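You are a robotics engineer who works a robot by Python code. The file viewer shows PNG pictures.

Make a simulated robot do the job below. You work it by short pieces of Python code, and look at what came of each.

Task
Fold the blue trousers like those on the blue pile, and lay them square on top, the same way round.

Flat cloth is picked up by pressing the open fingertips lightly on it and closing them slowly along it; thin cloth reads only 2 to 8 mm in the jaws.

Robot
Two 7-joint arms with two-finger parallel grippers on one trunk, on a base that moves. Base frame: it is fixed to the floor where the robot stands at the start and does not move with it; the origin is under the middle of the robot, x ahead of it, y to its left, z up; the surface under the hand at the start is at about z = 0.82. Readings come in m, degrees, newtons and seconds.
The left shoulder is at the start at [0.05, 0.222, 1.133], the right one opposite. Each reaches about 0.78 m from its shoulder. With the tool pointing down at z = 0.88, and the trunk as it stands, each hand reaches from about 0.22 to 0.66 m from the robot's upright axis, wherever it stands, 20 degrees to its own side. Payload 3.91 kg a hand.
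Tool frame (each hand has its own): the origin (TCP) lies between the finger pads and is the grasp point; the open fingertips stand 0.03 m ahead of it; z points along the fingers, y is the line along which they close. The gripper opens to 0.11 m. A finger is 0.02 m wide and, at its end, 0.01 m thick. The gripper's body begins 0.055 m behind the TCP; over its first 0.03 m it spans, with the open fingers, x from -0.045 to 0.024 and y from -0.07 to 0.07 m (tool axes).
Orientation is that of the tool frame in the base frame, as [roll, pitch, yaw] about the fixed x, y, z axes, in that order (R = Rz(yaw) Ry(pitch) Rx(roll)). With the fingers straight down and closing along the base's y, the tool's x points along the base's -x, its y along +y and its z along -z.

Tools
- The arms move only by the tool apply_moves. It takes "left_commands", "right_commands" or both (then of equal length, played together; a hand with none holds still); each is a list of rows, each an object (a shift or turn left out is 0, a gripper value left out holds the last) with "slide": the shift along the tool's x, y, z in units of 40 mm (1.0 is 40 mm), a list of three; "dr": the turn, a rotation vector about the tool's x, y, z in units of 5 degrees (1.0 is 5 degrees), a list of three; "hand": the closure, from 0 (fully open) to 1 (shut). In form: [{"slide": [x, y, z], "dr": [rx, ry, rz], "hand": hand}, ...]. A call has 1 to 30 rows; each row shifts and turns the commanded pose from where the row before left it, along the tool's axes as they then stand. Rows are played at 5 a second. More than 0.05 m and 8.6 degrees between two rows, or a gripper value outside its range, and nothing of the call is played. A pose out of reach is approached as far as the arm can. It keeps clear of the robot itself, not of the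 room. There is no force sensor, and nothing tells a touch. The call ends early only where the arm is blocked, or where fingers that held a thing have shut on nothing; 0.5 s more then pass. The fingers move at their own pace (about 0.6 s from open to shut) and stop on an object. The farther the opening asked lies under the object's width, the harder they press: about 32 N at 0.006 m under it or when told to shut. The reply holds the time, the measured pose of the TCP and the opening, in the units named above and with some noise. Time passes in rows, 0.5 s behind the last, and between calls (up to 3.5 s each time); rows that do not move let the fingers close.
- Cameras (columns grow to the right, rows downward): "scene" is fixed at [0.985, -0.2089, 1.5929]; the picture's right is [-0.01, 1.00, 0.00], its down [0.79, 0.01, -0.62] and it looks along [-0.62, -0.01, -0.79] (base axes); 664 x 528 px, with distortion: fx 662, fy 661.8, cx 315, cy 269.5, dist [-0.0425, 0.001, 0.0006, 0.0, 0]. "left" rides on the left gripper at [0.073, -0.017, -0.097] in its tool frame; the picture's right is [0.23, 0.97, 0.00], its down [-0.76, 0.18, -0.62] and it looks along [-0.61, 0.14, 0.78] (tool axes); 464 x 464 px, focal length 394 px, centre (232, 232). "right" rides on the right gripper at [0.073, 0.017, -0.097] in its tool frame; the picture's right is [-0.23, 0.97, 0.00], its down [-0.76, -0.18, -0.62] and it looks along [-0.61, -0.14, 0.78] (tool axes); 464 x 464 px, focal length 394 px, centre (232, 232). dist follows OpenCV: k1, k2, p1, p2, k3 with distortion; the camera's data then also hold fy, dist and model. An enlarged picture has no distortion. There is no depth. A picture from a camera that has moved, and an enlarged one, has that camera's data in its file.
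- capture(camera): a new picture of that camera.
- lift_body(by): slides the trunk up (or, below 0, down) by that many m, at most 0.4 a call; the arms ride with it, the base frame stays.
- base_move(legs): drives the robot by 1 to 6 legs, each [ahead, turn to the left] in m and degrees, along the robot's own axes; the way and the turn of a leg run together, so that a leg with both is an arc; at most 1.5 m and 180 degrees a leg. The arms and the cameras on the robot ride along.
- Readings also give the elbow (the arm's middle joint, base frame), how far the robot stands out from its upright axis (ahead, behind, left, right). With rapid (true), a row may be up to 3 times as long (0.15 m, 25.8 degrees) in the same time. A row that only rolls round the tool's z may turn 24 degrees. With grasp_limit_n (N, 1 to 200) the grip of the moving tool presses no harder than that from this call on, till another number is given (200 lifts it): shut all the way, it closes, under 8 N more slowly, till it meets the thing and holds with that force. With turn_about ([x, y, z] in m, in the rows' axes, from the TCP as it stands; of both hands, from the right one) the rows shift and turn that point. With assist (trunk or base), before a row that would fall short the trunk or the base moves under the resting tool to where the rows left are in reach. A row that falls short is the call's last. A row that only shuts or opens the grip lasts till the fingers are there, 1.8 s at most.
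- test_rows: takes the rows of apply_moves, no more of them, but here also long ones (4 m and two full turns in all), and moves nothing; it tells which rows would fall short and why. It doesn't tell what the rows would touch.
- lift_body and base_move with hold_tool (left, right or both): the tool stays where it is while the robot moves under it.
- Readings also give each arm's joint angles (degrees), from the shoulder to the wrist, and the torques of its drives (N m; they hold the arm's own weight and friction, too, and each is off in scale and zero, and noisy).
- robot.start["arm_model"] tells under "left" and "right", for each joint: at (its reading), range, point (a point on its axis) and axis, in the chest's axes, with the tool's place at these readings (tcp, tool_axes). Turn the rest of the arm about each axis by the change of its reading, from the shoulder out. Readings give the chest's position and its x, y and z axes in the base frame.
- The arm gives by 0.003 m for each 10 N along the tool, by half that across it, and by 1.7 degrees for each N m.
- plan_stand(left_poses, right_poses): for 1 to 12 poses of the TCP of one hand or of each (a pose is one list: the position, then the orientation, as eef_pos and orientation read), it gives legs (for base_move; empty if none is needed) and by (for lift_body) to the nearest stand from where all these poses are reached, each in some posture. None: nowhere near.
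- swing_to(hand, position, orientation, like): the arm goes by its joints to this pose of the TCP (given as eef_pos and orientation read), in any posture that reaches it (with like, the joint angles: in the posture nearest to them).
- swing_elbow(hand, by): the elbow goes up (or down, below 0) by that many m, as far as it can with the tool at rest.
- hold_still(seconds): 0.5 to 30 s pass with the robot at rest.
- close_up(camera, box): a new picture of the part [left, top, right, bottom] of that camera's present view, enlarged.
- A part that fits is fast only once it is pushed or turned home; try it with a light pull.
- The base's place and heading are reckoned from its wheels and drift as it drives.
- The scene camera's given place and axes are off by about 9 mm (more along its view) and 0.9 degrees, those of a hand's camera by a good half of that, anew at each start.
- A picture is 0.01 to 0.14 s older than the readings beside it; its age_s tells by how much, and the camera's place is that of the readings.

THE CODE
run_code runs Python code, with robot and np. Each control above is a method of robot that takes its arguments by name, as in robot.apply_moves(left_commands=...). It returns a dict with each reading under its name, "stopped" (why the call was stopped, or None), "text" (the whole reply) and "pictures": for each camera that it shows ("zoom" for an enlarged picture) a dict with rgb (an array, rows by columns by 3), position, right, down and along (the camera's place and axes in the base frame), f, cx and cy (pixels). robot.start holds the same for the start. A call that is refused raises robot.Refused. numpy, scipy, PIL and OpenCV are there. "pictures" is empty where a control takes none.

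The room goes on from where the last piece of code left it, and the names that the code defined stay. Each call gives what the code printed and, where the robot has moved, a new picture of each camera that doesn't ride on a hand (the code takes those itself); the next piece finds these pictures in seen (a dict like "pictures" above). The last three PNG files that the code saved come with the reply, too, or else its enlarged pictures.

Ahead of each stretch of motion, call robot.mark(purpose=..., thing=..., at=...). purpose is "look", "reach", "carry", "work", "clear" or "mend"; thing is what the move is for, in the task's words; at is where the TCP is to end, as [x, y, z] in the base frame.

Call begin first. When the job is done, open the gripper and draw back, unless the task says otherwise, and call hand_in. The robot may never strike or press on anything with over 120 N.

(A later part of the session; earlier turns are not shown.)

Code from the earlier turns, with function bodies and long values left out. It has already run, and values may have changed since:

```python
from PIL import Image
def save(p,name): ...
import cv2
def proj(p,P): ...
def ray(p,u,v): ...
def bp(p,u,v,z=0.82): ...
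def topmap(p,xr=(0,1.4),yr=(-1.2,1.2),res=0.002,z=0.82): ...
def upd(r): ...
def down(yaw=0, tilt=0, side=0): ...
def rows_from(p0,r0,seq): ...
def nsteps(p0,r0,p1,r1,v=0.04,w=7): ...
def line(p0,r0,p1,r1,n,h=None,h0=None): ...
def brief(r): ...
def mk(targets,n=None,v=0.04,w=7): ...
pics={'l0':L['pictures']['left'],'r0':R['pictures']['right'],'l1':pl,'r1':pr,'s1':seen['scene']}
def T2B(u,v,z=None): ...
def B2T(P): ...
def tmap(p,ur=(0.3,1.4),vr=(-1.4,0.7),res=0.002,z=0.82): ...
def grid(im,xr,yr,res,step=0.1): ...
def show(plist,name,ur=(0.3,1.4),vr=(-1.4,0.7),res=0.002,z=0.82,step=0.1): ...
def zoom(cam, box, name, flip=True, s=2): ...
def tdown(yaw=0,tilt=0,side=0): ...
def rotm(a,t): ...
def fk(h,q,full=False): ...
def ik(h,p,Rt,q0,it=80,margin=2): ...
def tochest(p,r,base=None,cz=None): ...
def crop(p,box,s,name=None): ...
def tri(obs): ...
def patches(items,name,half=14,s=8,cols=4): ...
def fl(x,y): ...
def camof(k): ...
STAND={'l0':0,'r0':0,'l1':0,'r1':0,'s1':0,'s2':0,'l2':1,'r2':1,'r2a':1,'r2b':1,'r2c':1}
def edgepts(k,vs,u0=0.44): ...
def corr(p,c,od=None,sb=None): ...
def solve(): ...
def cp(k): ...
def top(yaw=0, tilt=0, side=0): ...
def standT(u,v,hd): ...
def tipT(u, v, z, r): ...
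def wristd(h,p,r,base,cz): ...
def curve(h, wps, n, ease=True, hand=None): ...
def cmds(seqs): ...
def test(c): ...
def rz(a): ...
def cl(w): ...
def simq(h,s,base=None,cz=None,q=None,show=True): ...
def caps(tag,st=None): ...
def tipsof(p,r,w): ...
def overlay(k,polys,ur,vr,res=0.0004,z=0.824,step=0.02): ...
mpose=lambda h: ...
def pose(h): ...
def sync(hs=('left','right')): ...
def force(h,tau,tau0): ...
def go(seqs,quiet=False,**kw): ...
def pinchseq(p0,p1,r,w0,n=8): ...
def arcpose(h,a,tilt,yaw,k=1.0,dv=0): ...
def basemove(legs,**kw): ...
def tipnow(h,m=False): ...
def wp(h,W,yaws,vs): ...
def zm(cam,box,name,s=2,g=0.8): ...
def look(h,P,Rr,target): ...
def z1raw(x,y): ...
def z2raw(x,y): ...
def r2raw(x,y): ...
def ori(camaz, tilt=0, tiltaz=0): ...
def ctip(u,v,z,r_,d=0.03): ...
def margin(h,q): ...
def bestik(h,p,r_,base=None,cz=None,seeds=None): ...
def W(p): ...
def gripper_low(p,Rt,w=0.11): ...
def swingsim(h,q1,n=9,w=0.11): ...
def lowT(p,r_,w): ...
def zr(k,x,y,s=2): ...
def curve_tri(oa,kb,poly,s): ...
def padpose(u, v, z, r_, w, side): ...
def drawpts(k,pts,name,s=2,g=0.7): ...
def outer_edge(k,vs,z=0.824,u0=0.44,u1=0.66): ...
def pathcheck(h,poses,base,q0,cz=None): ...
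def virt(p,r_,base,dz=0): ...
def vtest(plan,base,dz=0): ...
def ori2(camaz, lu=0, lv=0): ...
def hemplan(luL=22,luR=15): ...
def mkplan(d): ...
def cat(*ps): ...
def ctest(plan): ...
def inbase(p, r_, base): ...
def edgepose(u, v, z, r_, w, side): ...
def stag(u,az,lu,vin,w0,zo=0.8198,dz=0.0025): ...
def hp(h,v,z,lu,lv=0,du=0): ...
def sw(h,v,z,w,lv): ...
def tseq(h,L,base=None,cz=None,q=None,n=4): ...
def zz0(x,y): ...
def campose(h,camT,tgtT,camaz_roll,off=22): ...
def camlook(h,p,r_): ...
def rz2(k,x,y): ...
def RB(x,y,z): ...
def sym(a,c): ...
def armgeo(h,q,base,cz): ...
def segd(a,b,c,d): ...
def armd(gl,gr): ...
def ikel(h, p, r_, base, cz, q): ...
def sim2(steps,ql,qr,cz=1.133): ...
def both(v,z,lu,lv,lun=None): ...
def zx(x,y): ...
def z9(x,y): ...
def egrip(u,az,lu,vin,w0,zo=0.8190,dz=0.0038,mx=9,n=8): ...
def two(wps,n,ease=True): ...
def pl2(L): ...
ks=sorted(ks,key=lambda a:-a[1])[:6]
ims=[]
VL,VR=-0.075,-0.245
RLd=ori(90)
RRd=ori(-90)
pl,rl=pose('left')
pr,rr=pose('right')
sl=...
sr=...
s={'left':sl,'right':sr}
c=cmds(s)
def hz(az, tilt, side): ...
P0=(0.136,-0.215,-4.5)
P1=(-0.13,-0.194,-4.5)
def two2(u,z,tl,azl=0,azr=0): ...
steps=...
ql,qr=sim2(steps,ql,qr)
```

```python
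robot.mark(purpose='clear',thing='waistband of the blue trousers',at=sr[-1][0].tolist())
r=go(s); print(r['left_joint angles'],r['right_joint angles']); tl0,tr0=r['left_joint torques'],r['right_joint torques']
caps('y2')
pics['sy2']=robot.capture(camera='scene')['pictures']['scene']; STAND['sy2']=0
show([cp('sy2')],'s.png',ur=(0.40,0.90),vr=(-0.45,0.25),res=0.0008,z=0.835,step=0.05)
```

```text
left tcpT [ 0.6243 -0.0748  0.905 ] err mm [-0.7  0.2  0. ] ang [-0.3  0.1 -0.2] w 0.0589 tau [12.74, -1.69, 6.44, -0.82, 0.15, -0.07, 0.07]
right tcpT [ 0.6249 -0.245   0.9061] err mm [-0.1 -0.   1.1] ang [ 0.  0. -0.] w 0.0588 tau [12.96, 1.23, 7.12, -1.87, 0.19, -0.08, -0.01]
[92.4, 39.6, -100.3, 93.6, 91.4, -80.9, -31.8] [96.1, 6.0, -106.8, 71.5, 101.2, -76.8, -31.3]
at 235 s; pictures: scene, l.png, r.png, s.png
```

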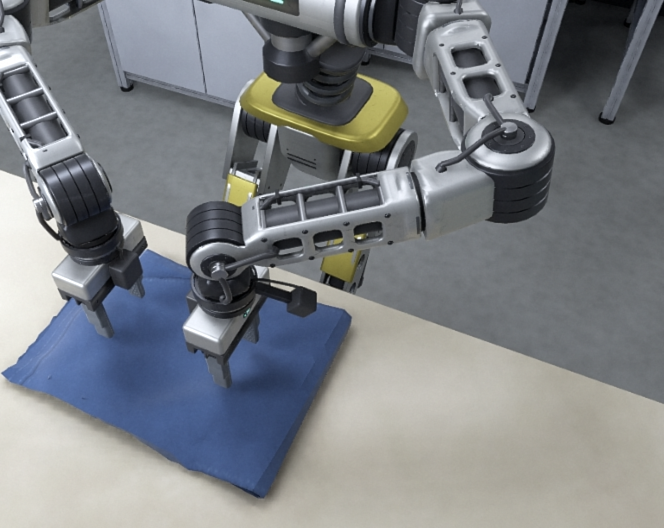

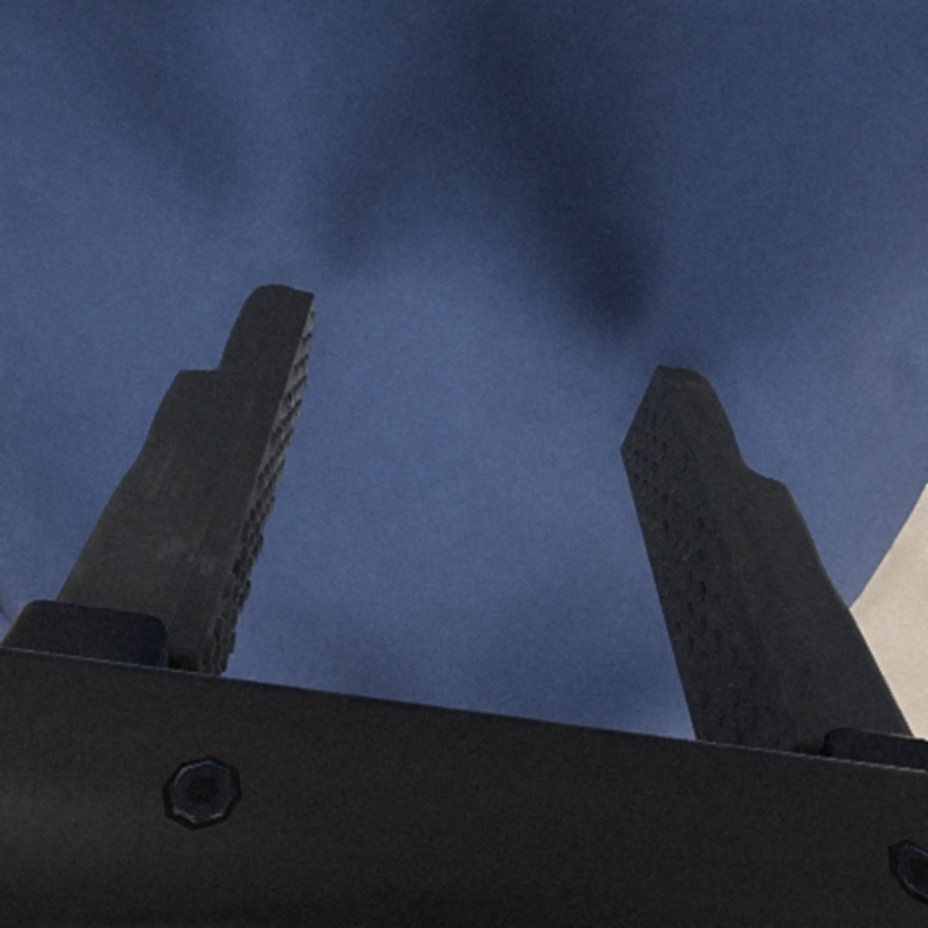

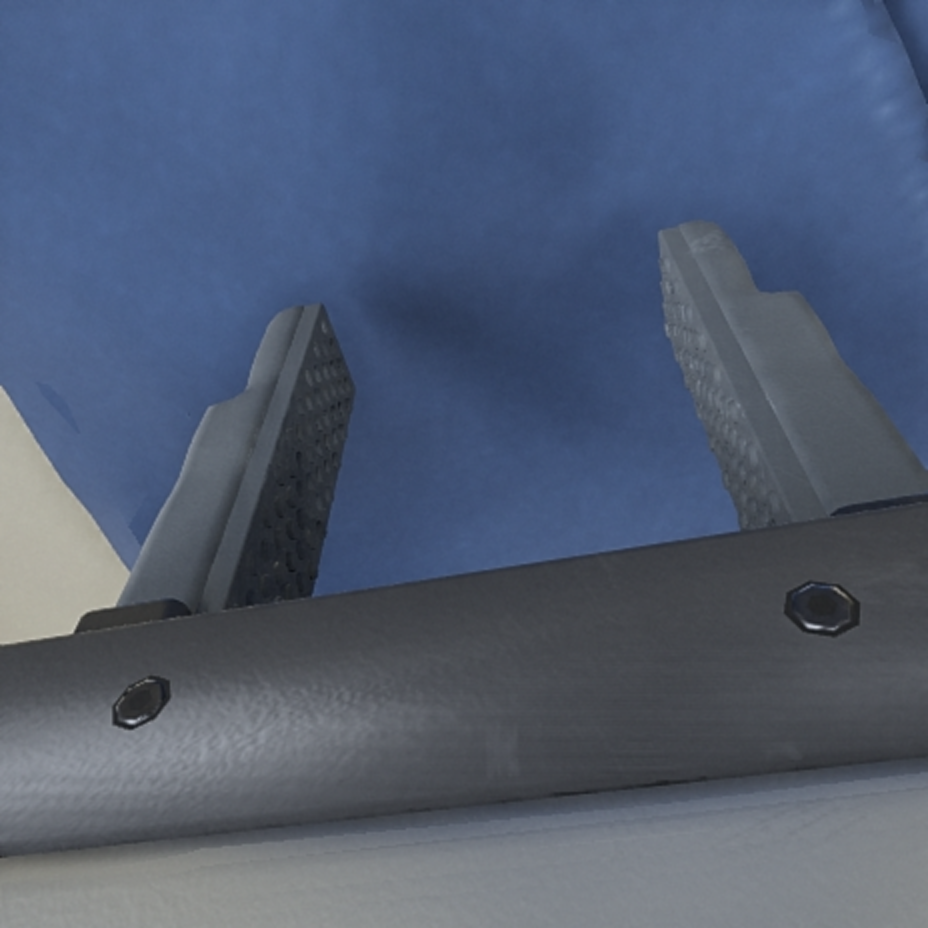

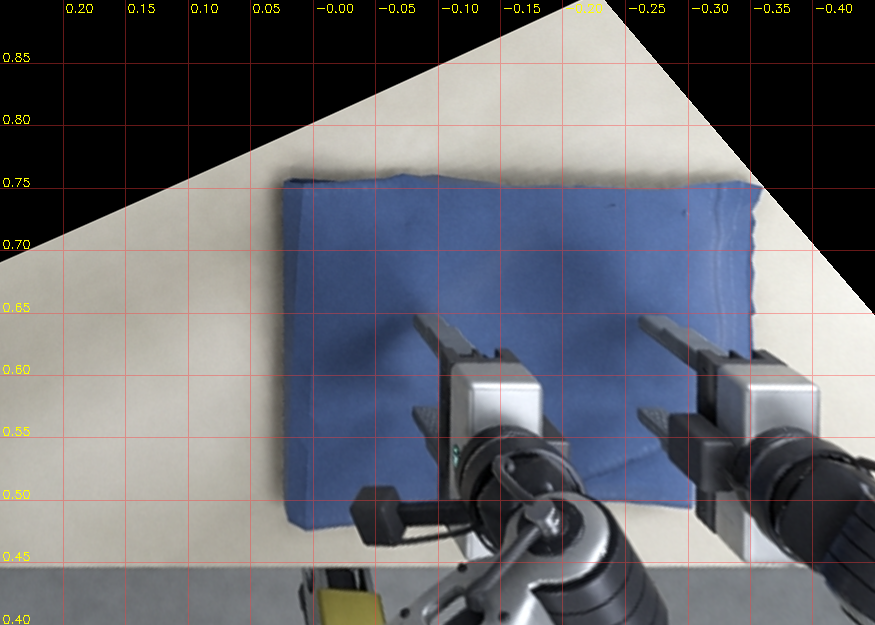

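```python
ZP=0.8305
s={'left':curve('left',[(1,ctip(0.625,VL,ZP,RLd),RLd)],6),'right':curve('right',[(1,ctip(0.625,VR,ZP,RRd),RRd)],6)}
robot.mark(purpose='reach',thing='folded blue trousers',at=s['right'][-1][0].tolist())
r=go(s); print(force('left',r['left_joint torques'],tl0),force('right',r['right_joint torques'],tr0))
caps('y3')
```

```text
left tcpT [ 0.6249 -0.0765  0.8657] err mm [-0.1 -1.5  5.2] ang [-0.6 -0.4 -0.3] w 0.0586 tau [9.06, -0.2, 3.11, -0.94, 0.14, -0.18, 0.07]
right tcpT [ 0.6244 -0.245   0.8642] err mm [-0.6 -0.   3.7] ang [-0.1 -0.2  0. ] w 0.0586 tau [10.25, -0.51, 4.99, -0.71, 0.38, 0.15, 0.03]
[ 1.3826513  -2.92699199  7.93114984] [ 1.51674515 -1.8829446   6.49284801]
at 237 s; pictures: scene, l.png, r.png
```

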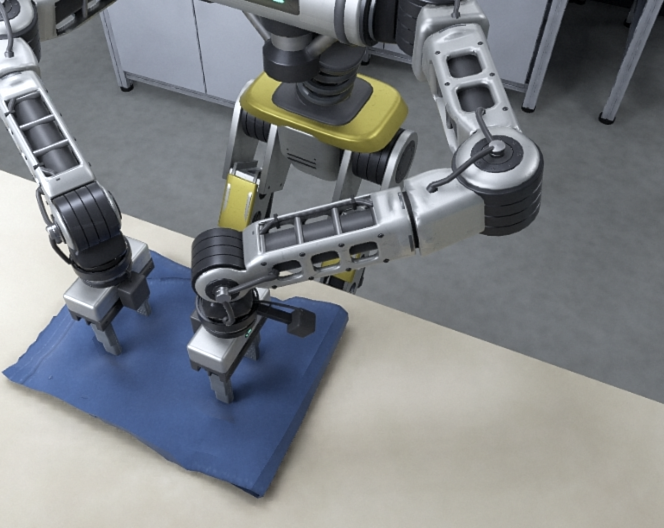

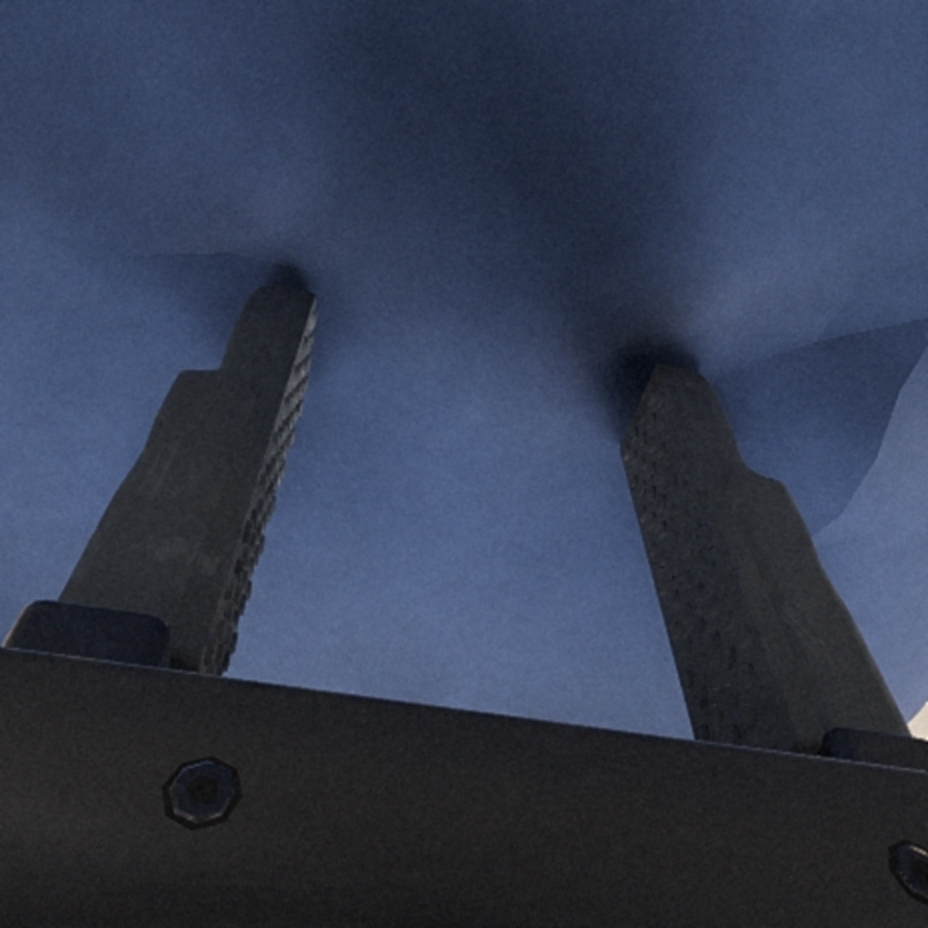

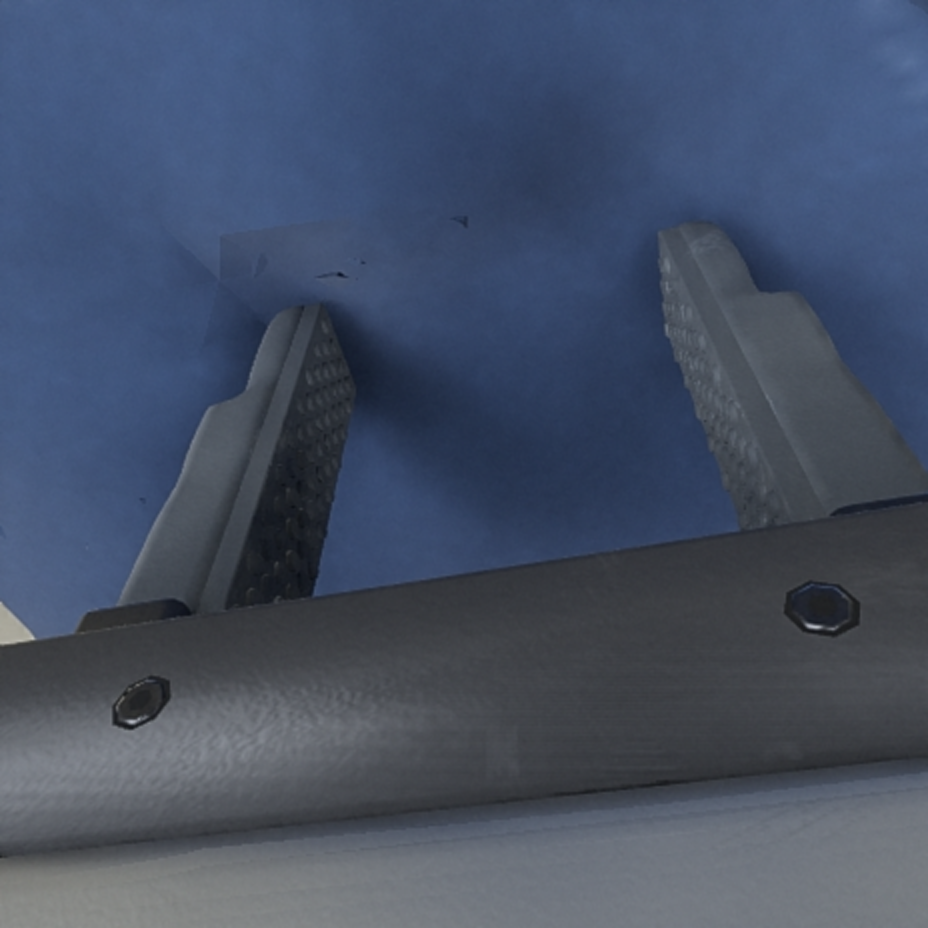

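```python
s={'left':curve('left',[(1,ctip(0.58,VL,0.8315,RLd),RLd)],6),'right':curve('right',[(1,ctip(0.58,VR,ZP,RRd),RRd)],6)}
robot.mark(purpose='carry',thing='folded blue trousers',at=ctip(0.49,VR,ZP,RRd).tolist())
r=go(s); print(force('left',r['left_joint torques'],tl0),force('right',r['right_joint torques'],tr0))
pics['sy4']=robot.capture(camera='scene')['pictures']['scene']; STAND['sy4']=0
show([cp('sy4')],'s.png',ur=(0.35,0.85),vr=(-0.45,0.25),res=0.0008,z=0.83,step=0.05)
z=zm('scene',[0,230,380,528],'z1.png',s=1.6,g=0.7)
```

```text
left tcpT [ 0.582  -0.0755  0.8658] err mm [ 2.  -0.5  4.3] ang [-0.7 -0.6 -0.3] w 0.0588 tau [8.16, -0.86, 2.97, -0.45, 0.79, -0.62, 0.03]
right tcpT [ 0.581  -0.2445  0.8642] err mm [1.  0.5 3.7] ang [-0.1 -0.4 -0.1] w 0.0586 tau [9.48, 0.52, 4.73, 0.51, 0.78, -0.35, 0.02]
[ 3.65726106 -2.04216101  8.92192008] [5.73672522 1.67869492 5.40129386]
at 239 s; pictures: scene, s.png, z1.png
```

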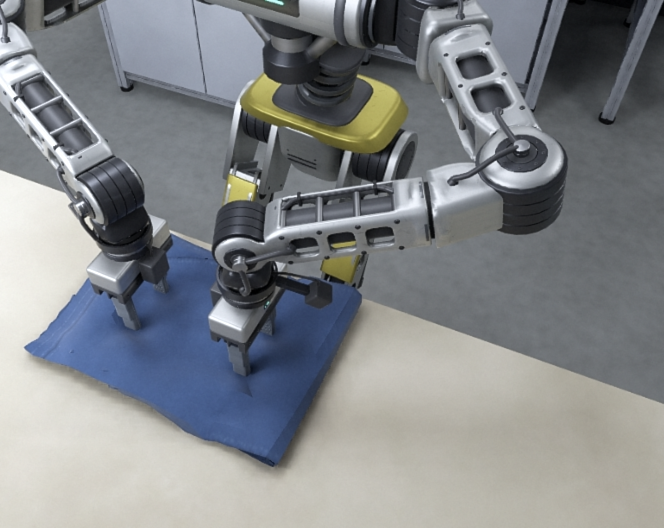

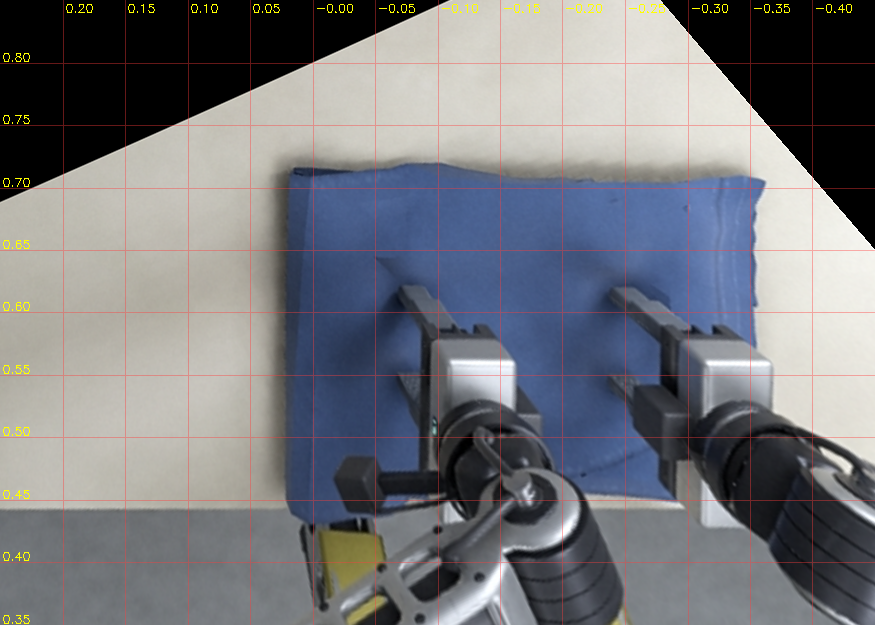

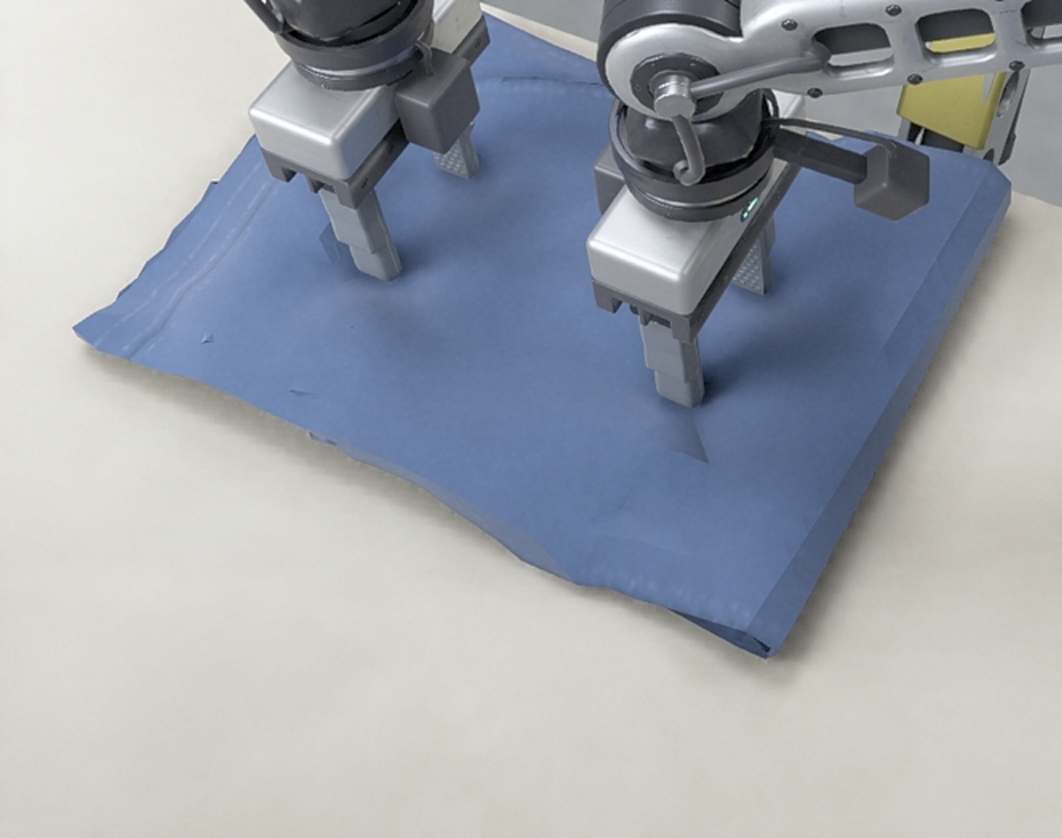

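```python
s={'left':curve('left',[(1,ctip(0.490,VL,0.8318,RLd),RLd)],10),'right':curve('right',[(1,ctip(0.487,VR,0.8308,RRd),RRd)],10)}
c=cmds(s)
if test(c):
    r=go(s); print(force('left',r['left_joint torques'],tl0),force('right',r['right_joint torques'],tr0),r['left_joint angles'],r['right_joint angles'])
    caps('y5')
    pics['sy5']=robot.capture(camera='scene')['pictures']['scene']; STAND['sy5']=0
    show([cp('sy5')],'s.png',ur=(0.30,0.80),vr=(-0.45,0.25),res=0.0008,z=0.83,step=0.05)
```

```text
left_commands 10 max step 0.011 m 0.0 deg
right_commands 10 max step 0.012 m 0.0 deg
every row is in reach
left tcpT [ 0.491  -0.0762  0.8654] err mm [ 1.  -1.2  3.6] ang [-0.6 -0.6 -0.3] w 0.0589 tau [6.38, -0.91, 2.8, 0.15, 0.86, -0.24, 0.11]
right tcpT [ 0.4881 -0.2445  0.864 ] err mm [1.1 0.5 3.2] ang [-0.1 -0.4 -0.1] w 0.0586 tau [7.85, -0.28, 4.36, 0.43, 0.9, -0.17, -0.14]
[ 5.23057181 -0.85064937 13.53693123] [ 5.90487544 -0.51755337 10.59188875] [87.3, 49.5, -103.9, 124.9, 78.6, -77.6, -8.8] [96.2, 13.1, -111.7, 106.4, 89.8, -68.7, -2.2]
at 243 s; pictures: scene, l.png, r.png, s.png
```

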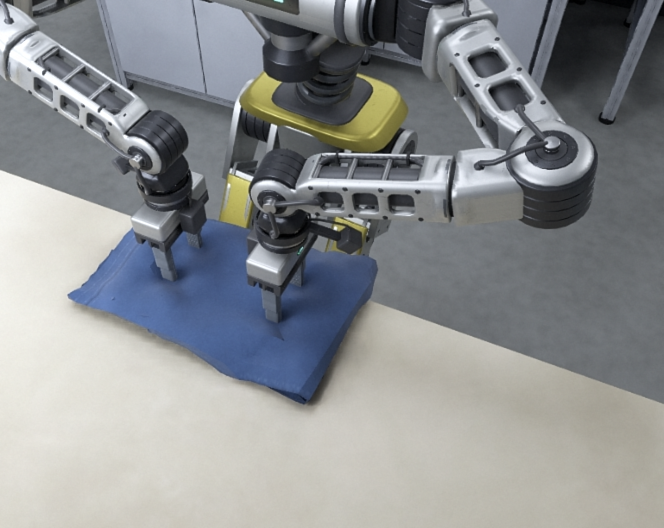

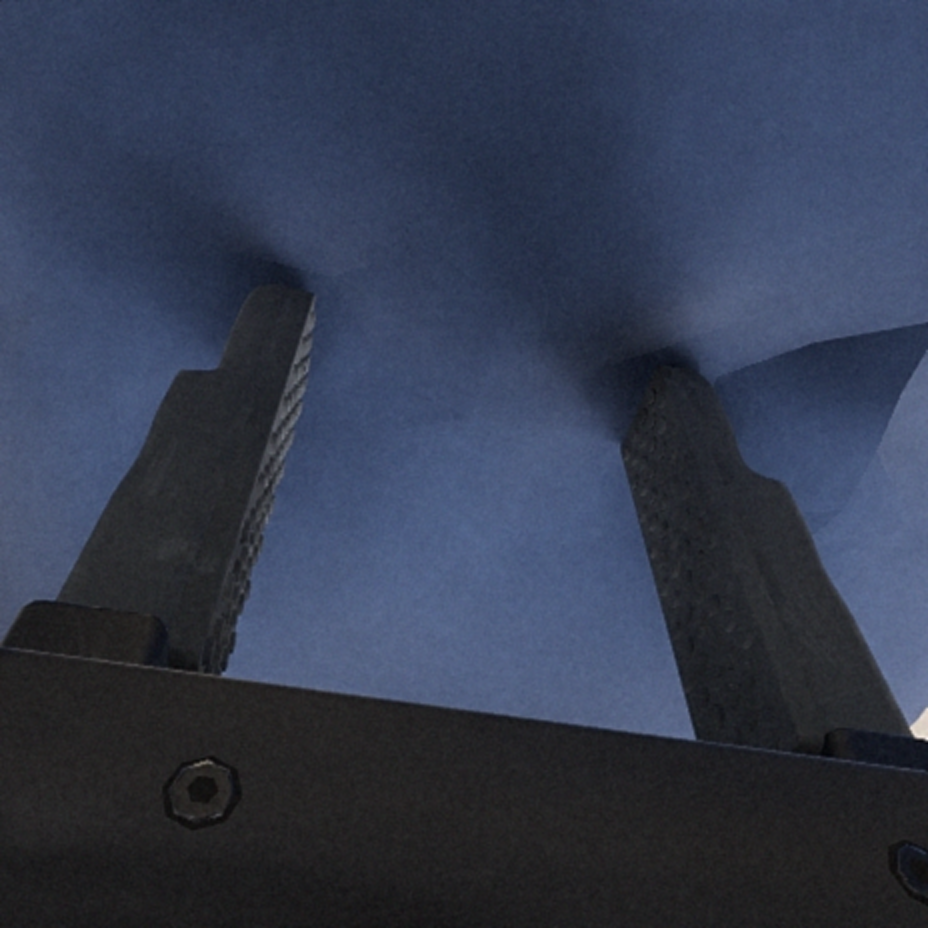

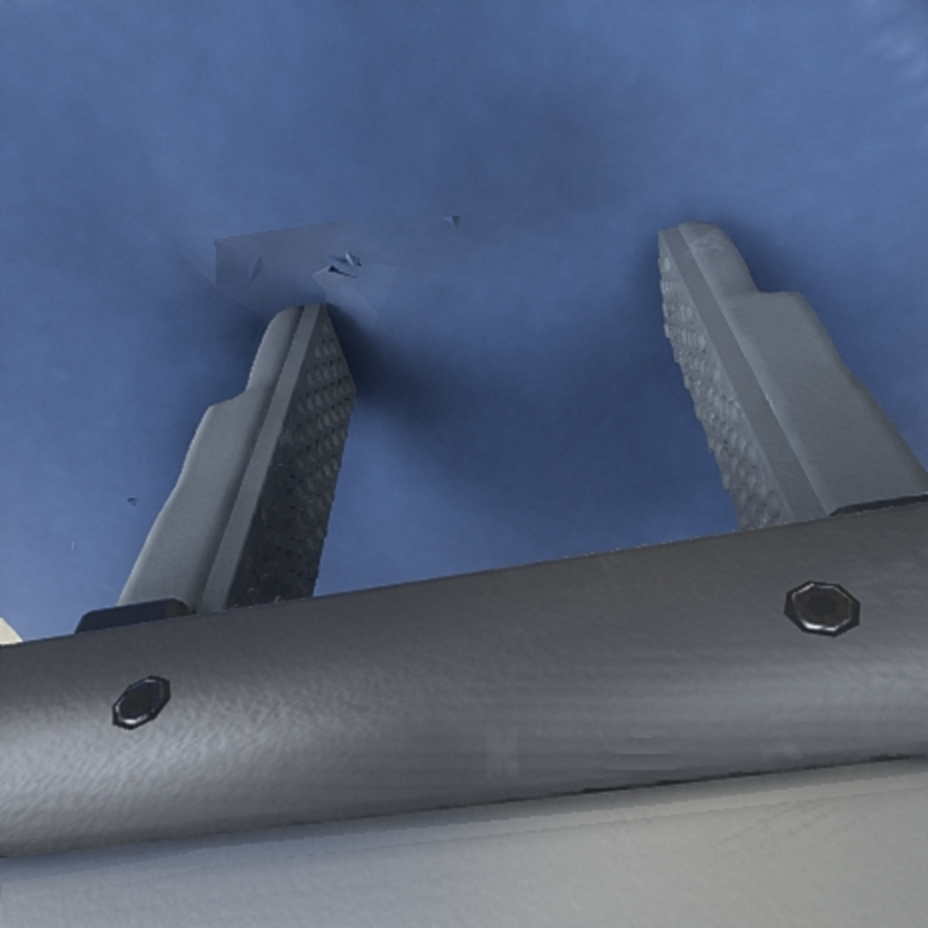

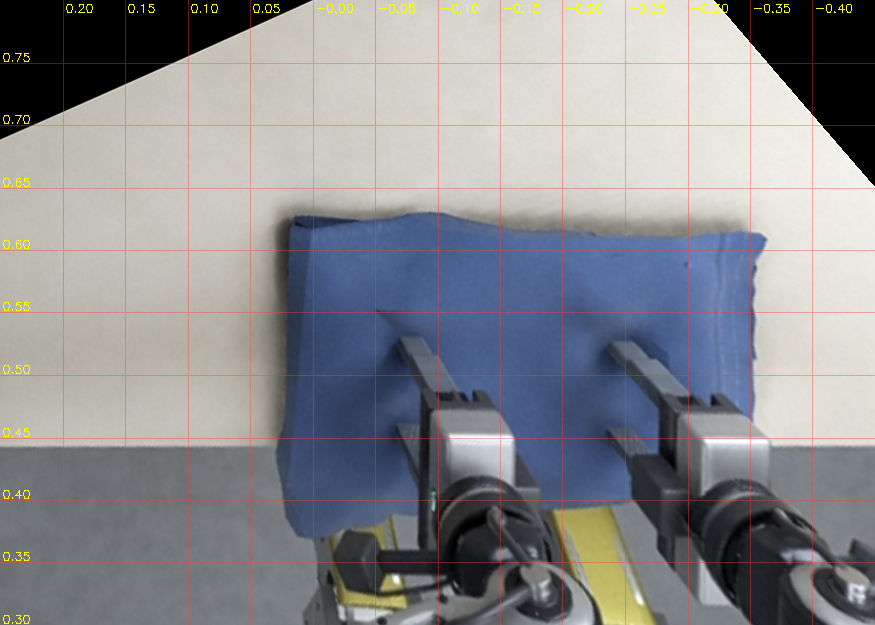

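```python
a,b_=two2(0.565,0.905,60,-8,-3)
s={'left':curve('left',[(0.3,ctip(0.492,VL,0.858,RLd),RLd),(1,ctip(*a),a[3])],9,hand=([0,0.4,1],[cl(0.06),cl(0.06),cl(0.09)])),'right':curve('right',[(0.3,ctip(0.489,VR,0.858,RRd),RRd),(1,ctip(*b_),b_[3])],9,hand=([0,0.4,1],[cl(0.06),cl(0.06),cl(0.09)]))}
c=cmds(s); ok=test(c)
P1=(-0.133,-0.194,-4.5)
def pl3(L): return mkplan({'left':[two2(*x)[0] for x in L],'right':[two2(*x)[1] for x in L]})
ok2=vtest(pl3([(0.295,0.905,60,-8,-3),(0.315,0.85,30,-14,-5),(0.33,0.81,0,-20,-6),(0.428,0.82,0,-20,-6),(0.45,0.95,15,-20,-6),(0.45,1.10,30,-20,-6)]),standT(*P1))
if ok and ok2:
    robot.mark(purpose='reach',thing='overhanging edge of the folded blue trousers',at=ctip(0.428,VR,0.82,hz(-6,0,-1)).tolist())
    r=go(s)
    r=basemove([[-0.27,0]])
    caps('y6')
```

```text
left_commands 9 max step 0.015 m 6.1 deg
right_commands 9 max step 0.015 m 6.0 deg
every row is in reach
every row is in reach
left tcpT [ 0.5493 -0.0728  0.931 ] err mm [-0.9  0.2  0. ] ang [0.  0.2 0.1] w 0.09 tau [9.22, -2.16, 5.34, -0.53, -0.29, -0.01, 0.02]
right tcpT [ 0.5492 -0.2447  0.9312] err mm [-0.9 -0.5  0.2] ang [ 0.1 -0.3 -0.1] w 0.0898 tau [9.72, 0.67, 6.53, -2.53, -0.51, -0.1, -0.01]
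t 247.4 stopped None
left [0.232, -0.1548, 0.9318] [150.0, 0.1, 59.1] 0.09 q [93.8, 55.3, -103.1, 134.6, 54.5, -75.6, -7.6]
right [0.1652, -0.3122, 0.9315] [-149.7, 0.2, -116.1] 0.0898 q [108.0, 10.9, -114.3, 114.2, 66.8, -70.7, 18.5]
base [-0.2018, -0.1259, -27.4] out [0.48, 0.29, 0.52, 0.33] chest [-0.2045, -0.1228, 1.1332] trunk [-0.375, 0.107]
standT [-0.13656483 -0.1947411 ] -4.399999999999999
at 247 s; pictures: scene, l.png, r.png
```

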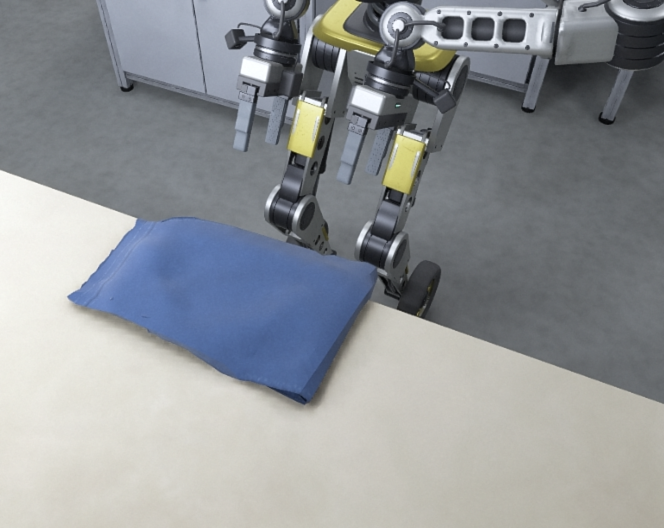

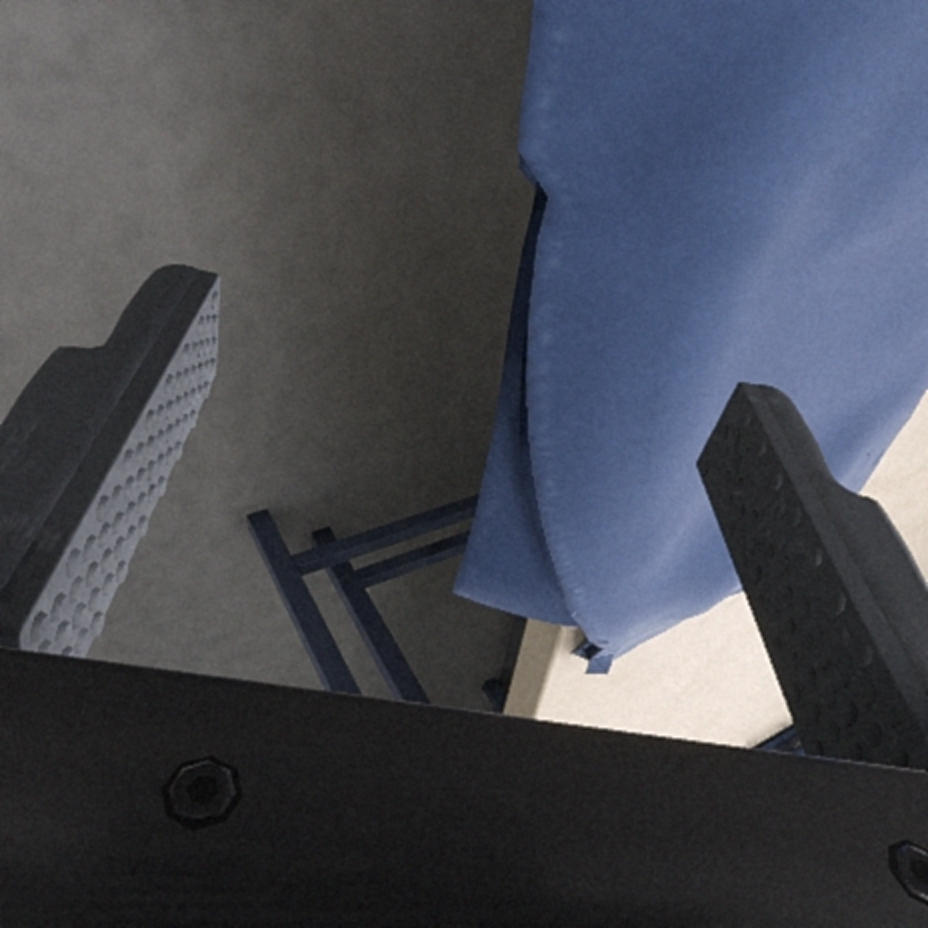

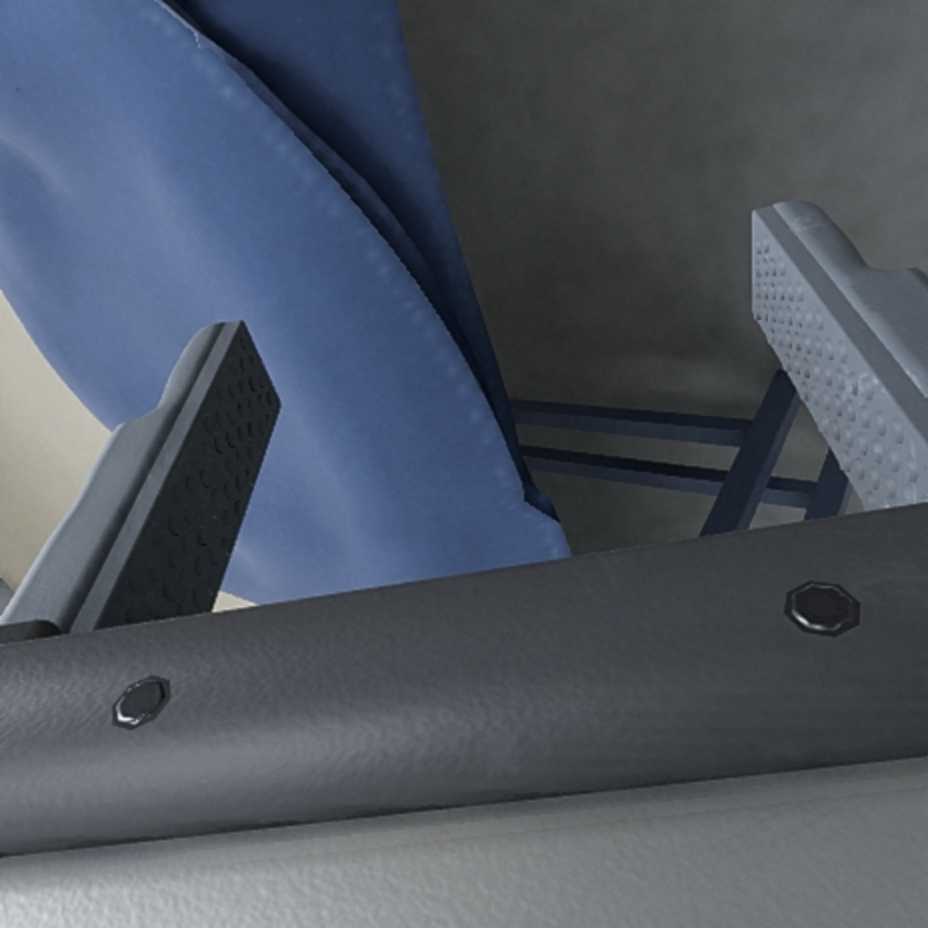

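```python
for px in[(248,517),(268,510),(313,532),(331,529),(350,690),(420,700)]: print('foot',px,np.round(B2T(bp(*zr('ly6',*px),0.02)),3))
for a,b_ in[((545,194),(526,499)),((521,155),(560,521)),((519,160),(558,519))]:
    X,e=tri([zr('ly6',*a),zr('ry6',*b_)]); print(np.round(B2T(X),3),e)
for px in[(561,625),(537,716)]: print('table edge',np.round(B2T(bp(*zr('ly6',*px),0.8205)),4))
# epipolar match of edges
def edgematch(ka,pa,kb,poly):
    poly=np.array(poly,float); P=np.vstack([np.linspace(poly[i],poly[i+1],30) for i in range(len(poly)-1)])
    best=min(((np.abs(np.r_[tuple(tri([zr(ka,*pa),zr(kb,*q)])[1])]).sum(),tuple(q)) for q in P))
    X,e=tri([zr(ka,*pa),zr(kb,*best[1])]); return np.round(B2T(X),3),round(best[0],1)
lowR=[(397,0),(420,100),(445,200),(480,330),(510,410),(525,480)]
topR=[(155,0),(230,70),(300,140),(370,225),(440,330),(490,420),(524,490)]
for pa in[(470,530),(485,465),(500,380),(515,290),(530,220)]: print('low',pa,edgematch('ly6',pa,'ry6',lowR))
for pa in[(570,610),(550,560),(535,490),(527,400),(528,300)]: print('top',pa,edgematch('ly6',pa,'ry6',topR))
for z_ in(0.77,0.78,0.79): print(z_,np.round(B2T(bp(*zr('ly6',454,594),z_)),3))
```

```text
foot (248, 517) [ 0.465 -1.02   0.02 ]
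foot (268, 510) [ 0.502 -1.017  0.02 ]
foot (313, 532) [ 0.585 -1.113  0.02 ]
foot (331, 529) [ 0.622 -1.12   0.02 ]
foot (350, 690) [ 0.671 -1.733  0.02 ]
foot (420, 700) [ 0.884 -1.936  0.02 ]
[ 0.376 -0.072  0.804] [array([0.2, 0. ]), array([ 0.2, -0. ])]
[ 0.364 -0.059  0.802] [array([-1.3, -0.2]), array([-0.9,  0.3])]
[ 0.364 -0.061  0.802] [array([-0.5, -0.1]), array([-0.4,  0.1])]
table edge [ 0.4277 -0.3138  0.8205]
table edge [ 0.4325 -0.4123  0.8205]
low (470, 530) (array([ 0.379, -0.248,  0.79 ]), np.float64(0.0))
low (485, 465) (array([ 0.389, -0.216,  0.78 ]), np.float64(0.0))
low (500, 380) (array([ 0.428, -0.213,  0.728]), np.float64(0.0))
low (515, 290) (array([ 0.486, -0.214,  0.651]), np.float64(0.0))
low (530, 220) (array([ 0.507, -0.182,  0.626]), np.float64(0.0))
top (570, 610) (array([ 0.409, -0.268,  0.839]), np.float64(0.2))
top (550, 560) (array([ 0.397, -0.235,  0.83 ]), np.float64(0.1))
top (535, 490) (array([ 0.384, -0.192,  0.823]), np.float64(0.0))
top (527, 400) (array([ 0.372, -0.144,  0.82 ]), np.float64(0.0))
top (528, 300) (array([ 0.365, -0.101,  0.819]), np.float64(0.0))
0.77 [ 0.39  -0.326  0.77 ]
0.78 [ 0.383 -0.31   0.78 ]
0.79 [ 0.376 -0.295  0.79 ]
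at 247 s; pictures: none, as the robot has not moved
```

```python
AZL,AZR=-20,-6; VL,VR=-0.092,-0.240; UL,UR=0.415,0.4255
def lowpad(u,v,z,r_,w):
    y=r_.apply([0,1,0]); sg=-np.sign(y[2]); return T2B(u,v,z)-r_.apply([0,sg*w/2,0.03])
def hp(h,du,z,tl,w):
    r_=hz(AZL,tl,1) if h=='left' else hz(AZR,tl,-1); az=np.radians(AZL if h=='left' else AZR)
    u,v=(UL,VL) if h=='left' else (UR,VR)
    return lowpad(u+du,v+du*np.tan(az),z,r_,w),r_
s={h:curve(h,[(0.38,*hp(h,-0.135,0.80,22,0.11)),(0.72,*hp(h,-0.09,0.765,-8,0.11)),(1,*hp(h,0,0.772,-10,0.11))],20,hand=([0,0.3,1],[cl(0.09),0,0])) for h in('left','right')}
c=cmds(s); ok=test(c)
for h in s:
    for p,r_,_ in s[h][7::2]:
        y=r_.apply([0,1,0]); sg=-np.sign(y[2]); print(h,np.round(B2T(p+r_.apply([0,sg*0.055,0.03])),3),np.round(B2T(p+r_.apply([0,-sg*0.055,0.03])),3))
if ok:
    robot.mark(purpose='reach',thing='overhanging edge of the folded blue trousers',at=s['right'][-1][0].tolist())
    r=go(s); print(r['left_joint angles'],r['right_joint angles'])
    caps('y7')
```

```text
left_commands 20 max step 0.018 m 6.3 deg
right_commands 20 max step 0.017 m 6.0 deg
every row is in reach
left [ 0.28  -0.043  0.801] [ 0.319 -0.057  0.902]
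left [ 0.294 -0.047  0.781] [ 0.314 -0.055  0.889]
left [ 0.31  -0.054  0.766] [ 0.311 -0.054  0.876]
left [ 0.328 -0.06   0.765] [ 0.313 -0.055  0.874]
left [ 0.354 -0.07   0.766] [ 0.338 -0.064  0.875]
left [ 0.387 -0.082  0.769] [ 0.37  -0.076  0.877]
left [ 0.415 -0.092  0.772] [ 0.397 -0.085  0.88 ]
right [ 0.29  -0.226  0.801] [ 0.332 -0.23   0.902]
right [ 0.305 -0.228  0.781] [ 0.327 -0.23   0.889]
right [ 0.321 -0.229  0.766] [ 0.322 -0.229  0.876]
right [ 0.338 -0.231  0.765] [ 0.322 -0.229  0.874]
right [ 0.364 -0.234  0.766] [ 0.347 -0.232  0.875]
right [ 0.398 -0.237  0.769] [ 0.379 -0.235  0.877]
right [ 0.426 -0.24   0.772] [ 0.407 -0.238  0.88 ]
left tcpT [ 0.3795 -0.0788  0.8199] err mm [ 1.3 -0.1 -1.1] ang [ 0.2  0.4 -0.1] w 0.1099 tau [10.04, 1.28, 4.79, 1.65, -0.4, -0.85, -0.03]
right tcpT [ 0.3876 -0.2364  0.8201] err mm [ 0.9 -0.4 -0.9] ang [ 0.3  0.1 -0.2] w 0.1099 tau [10.81, -1.77, 4.72, 0.99, -0.83, -0.78, -0.01]
[53.1, 40.0, -110.8, 89.9, -69.1, -70.4, 49.1] [60.4, 1.0, -123.8, 68.9, -31.3, -93.6, 39.6]
at 252 s; pictures: scene, l.png, r.png
```

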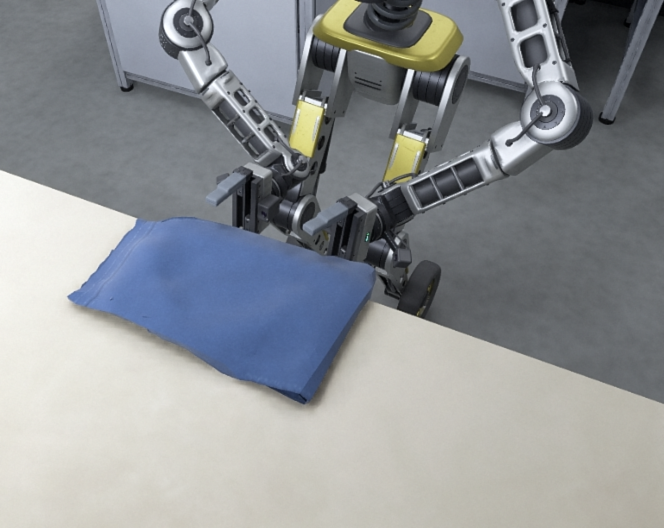

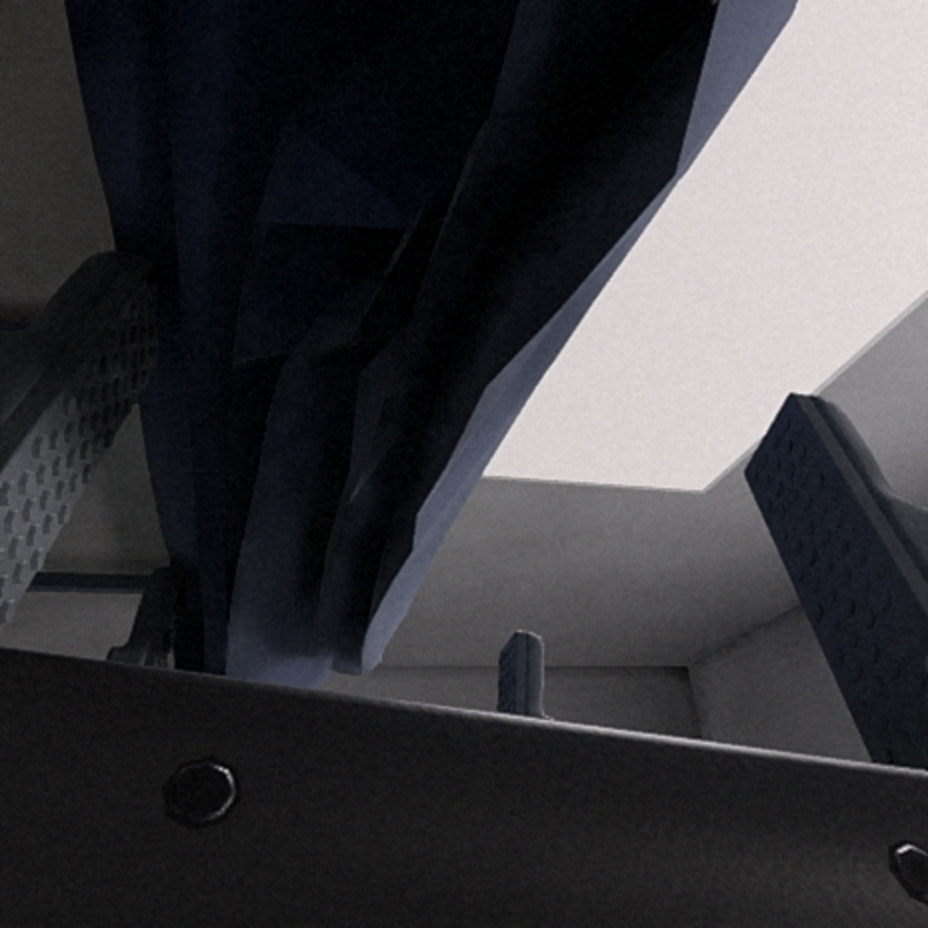

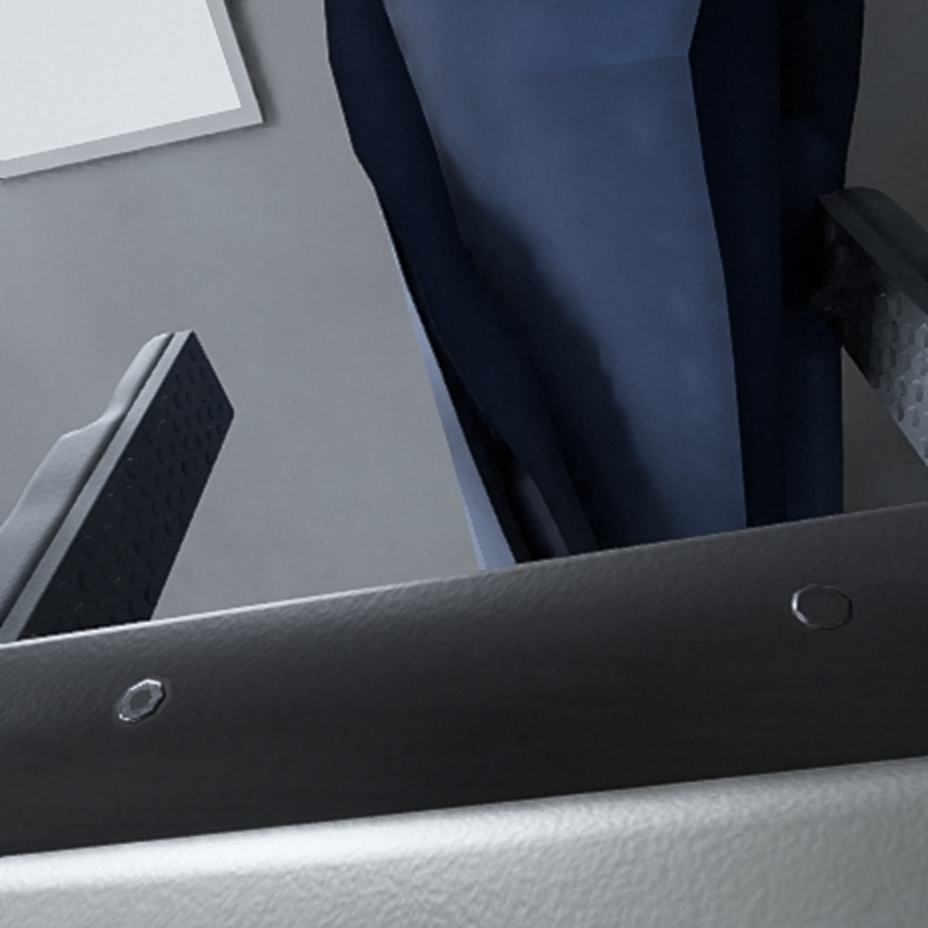

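```python
z=zm('left',[0,60,240,300],'z1.png',s=2,g=0.35)
z=zm('right',[264,40,464,240],'z2.png',s=2,g=0.35)
```

```text
at 252 s; pictures: z1.png, z2.png
```

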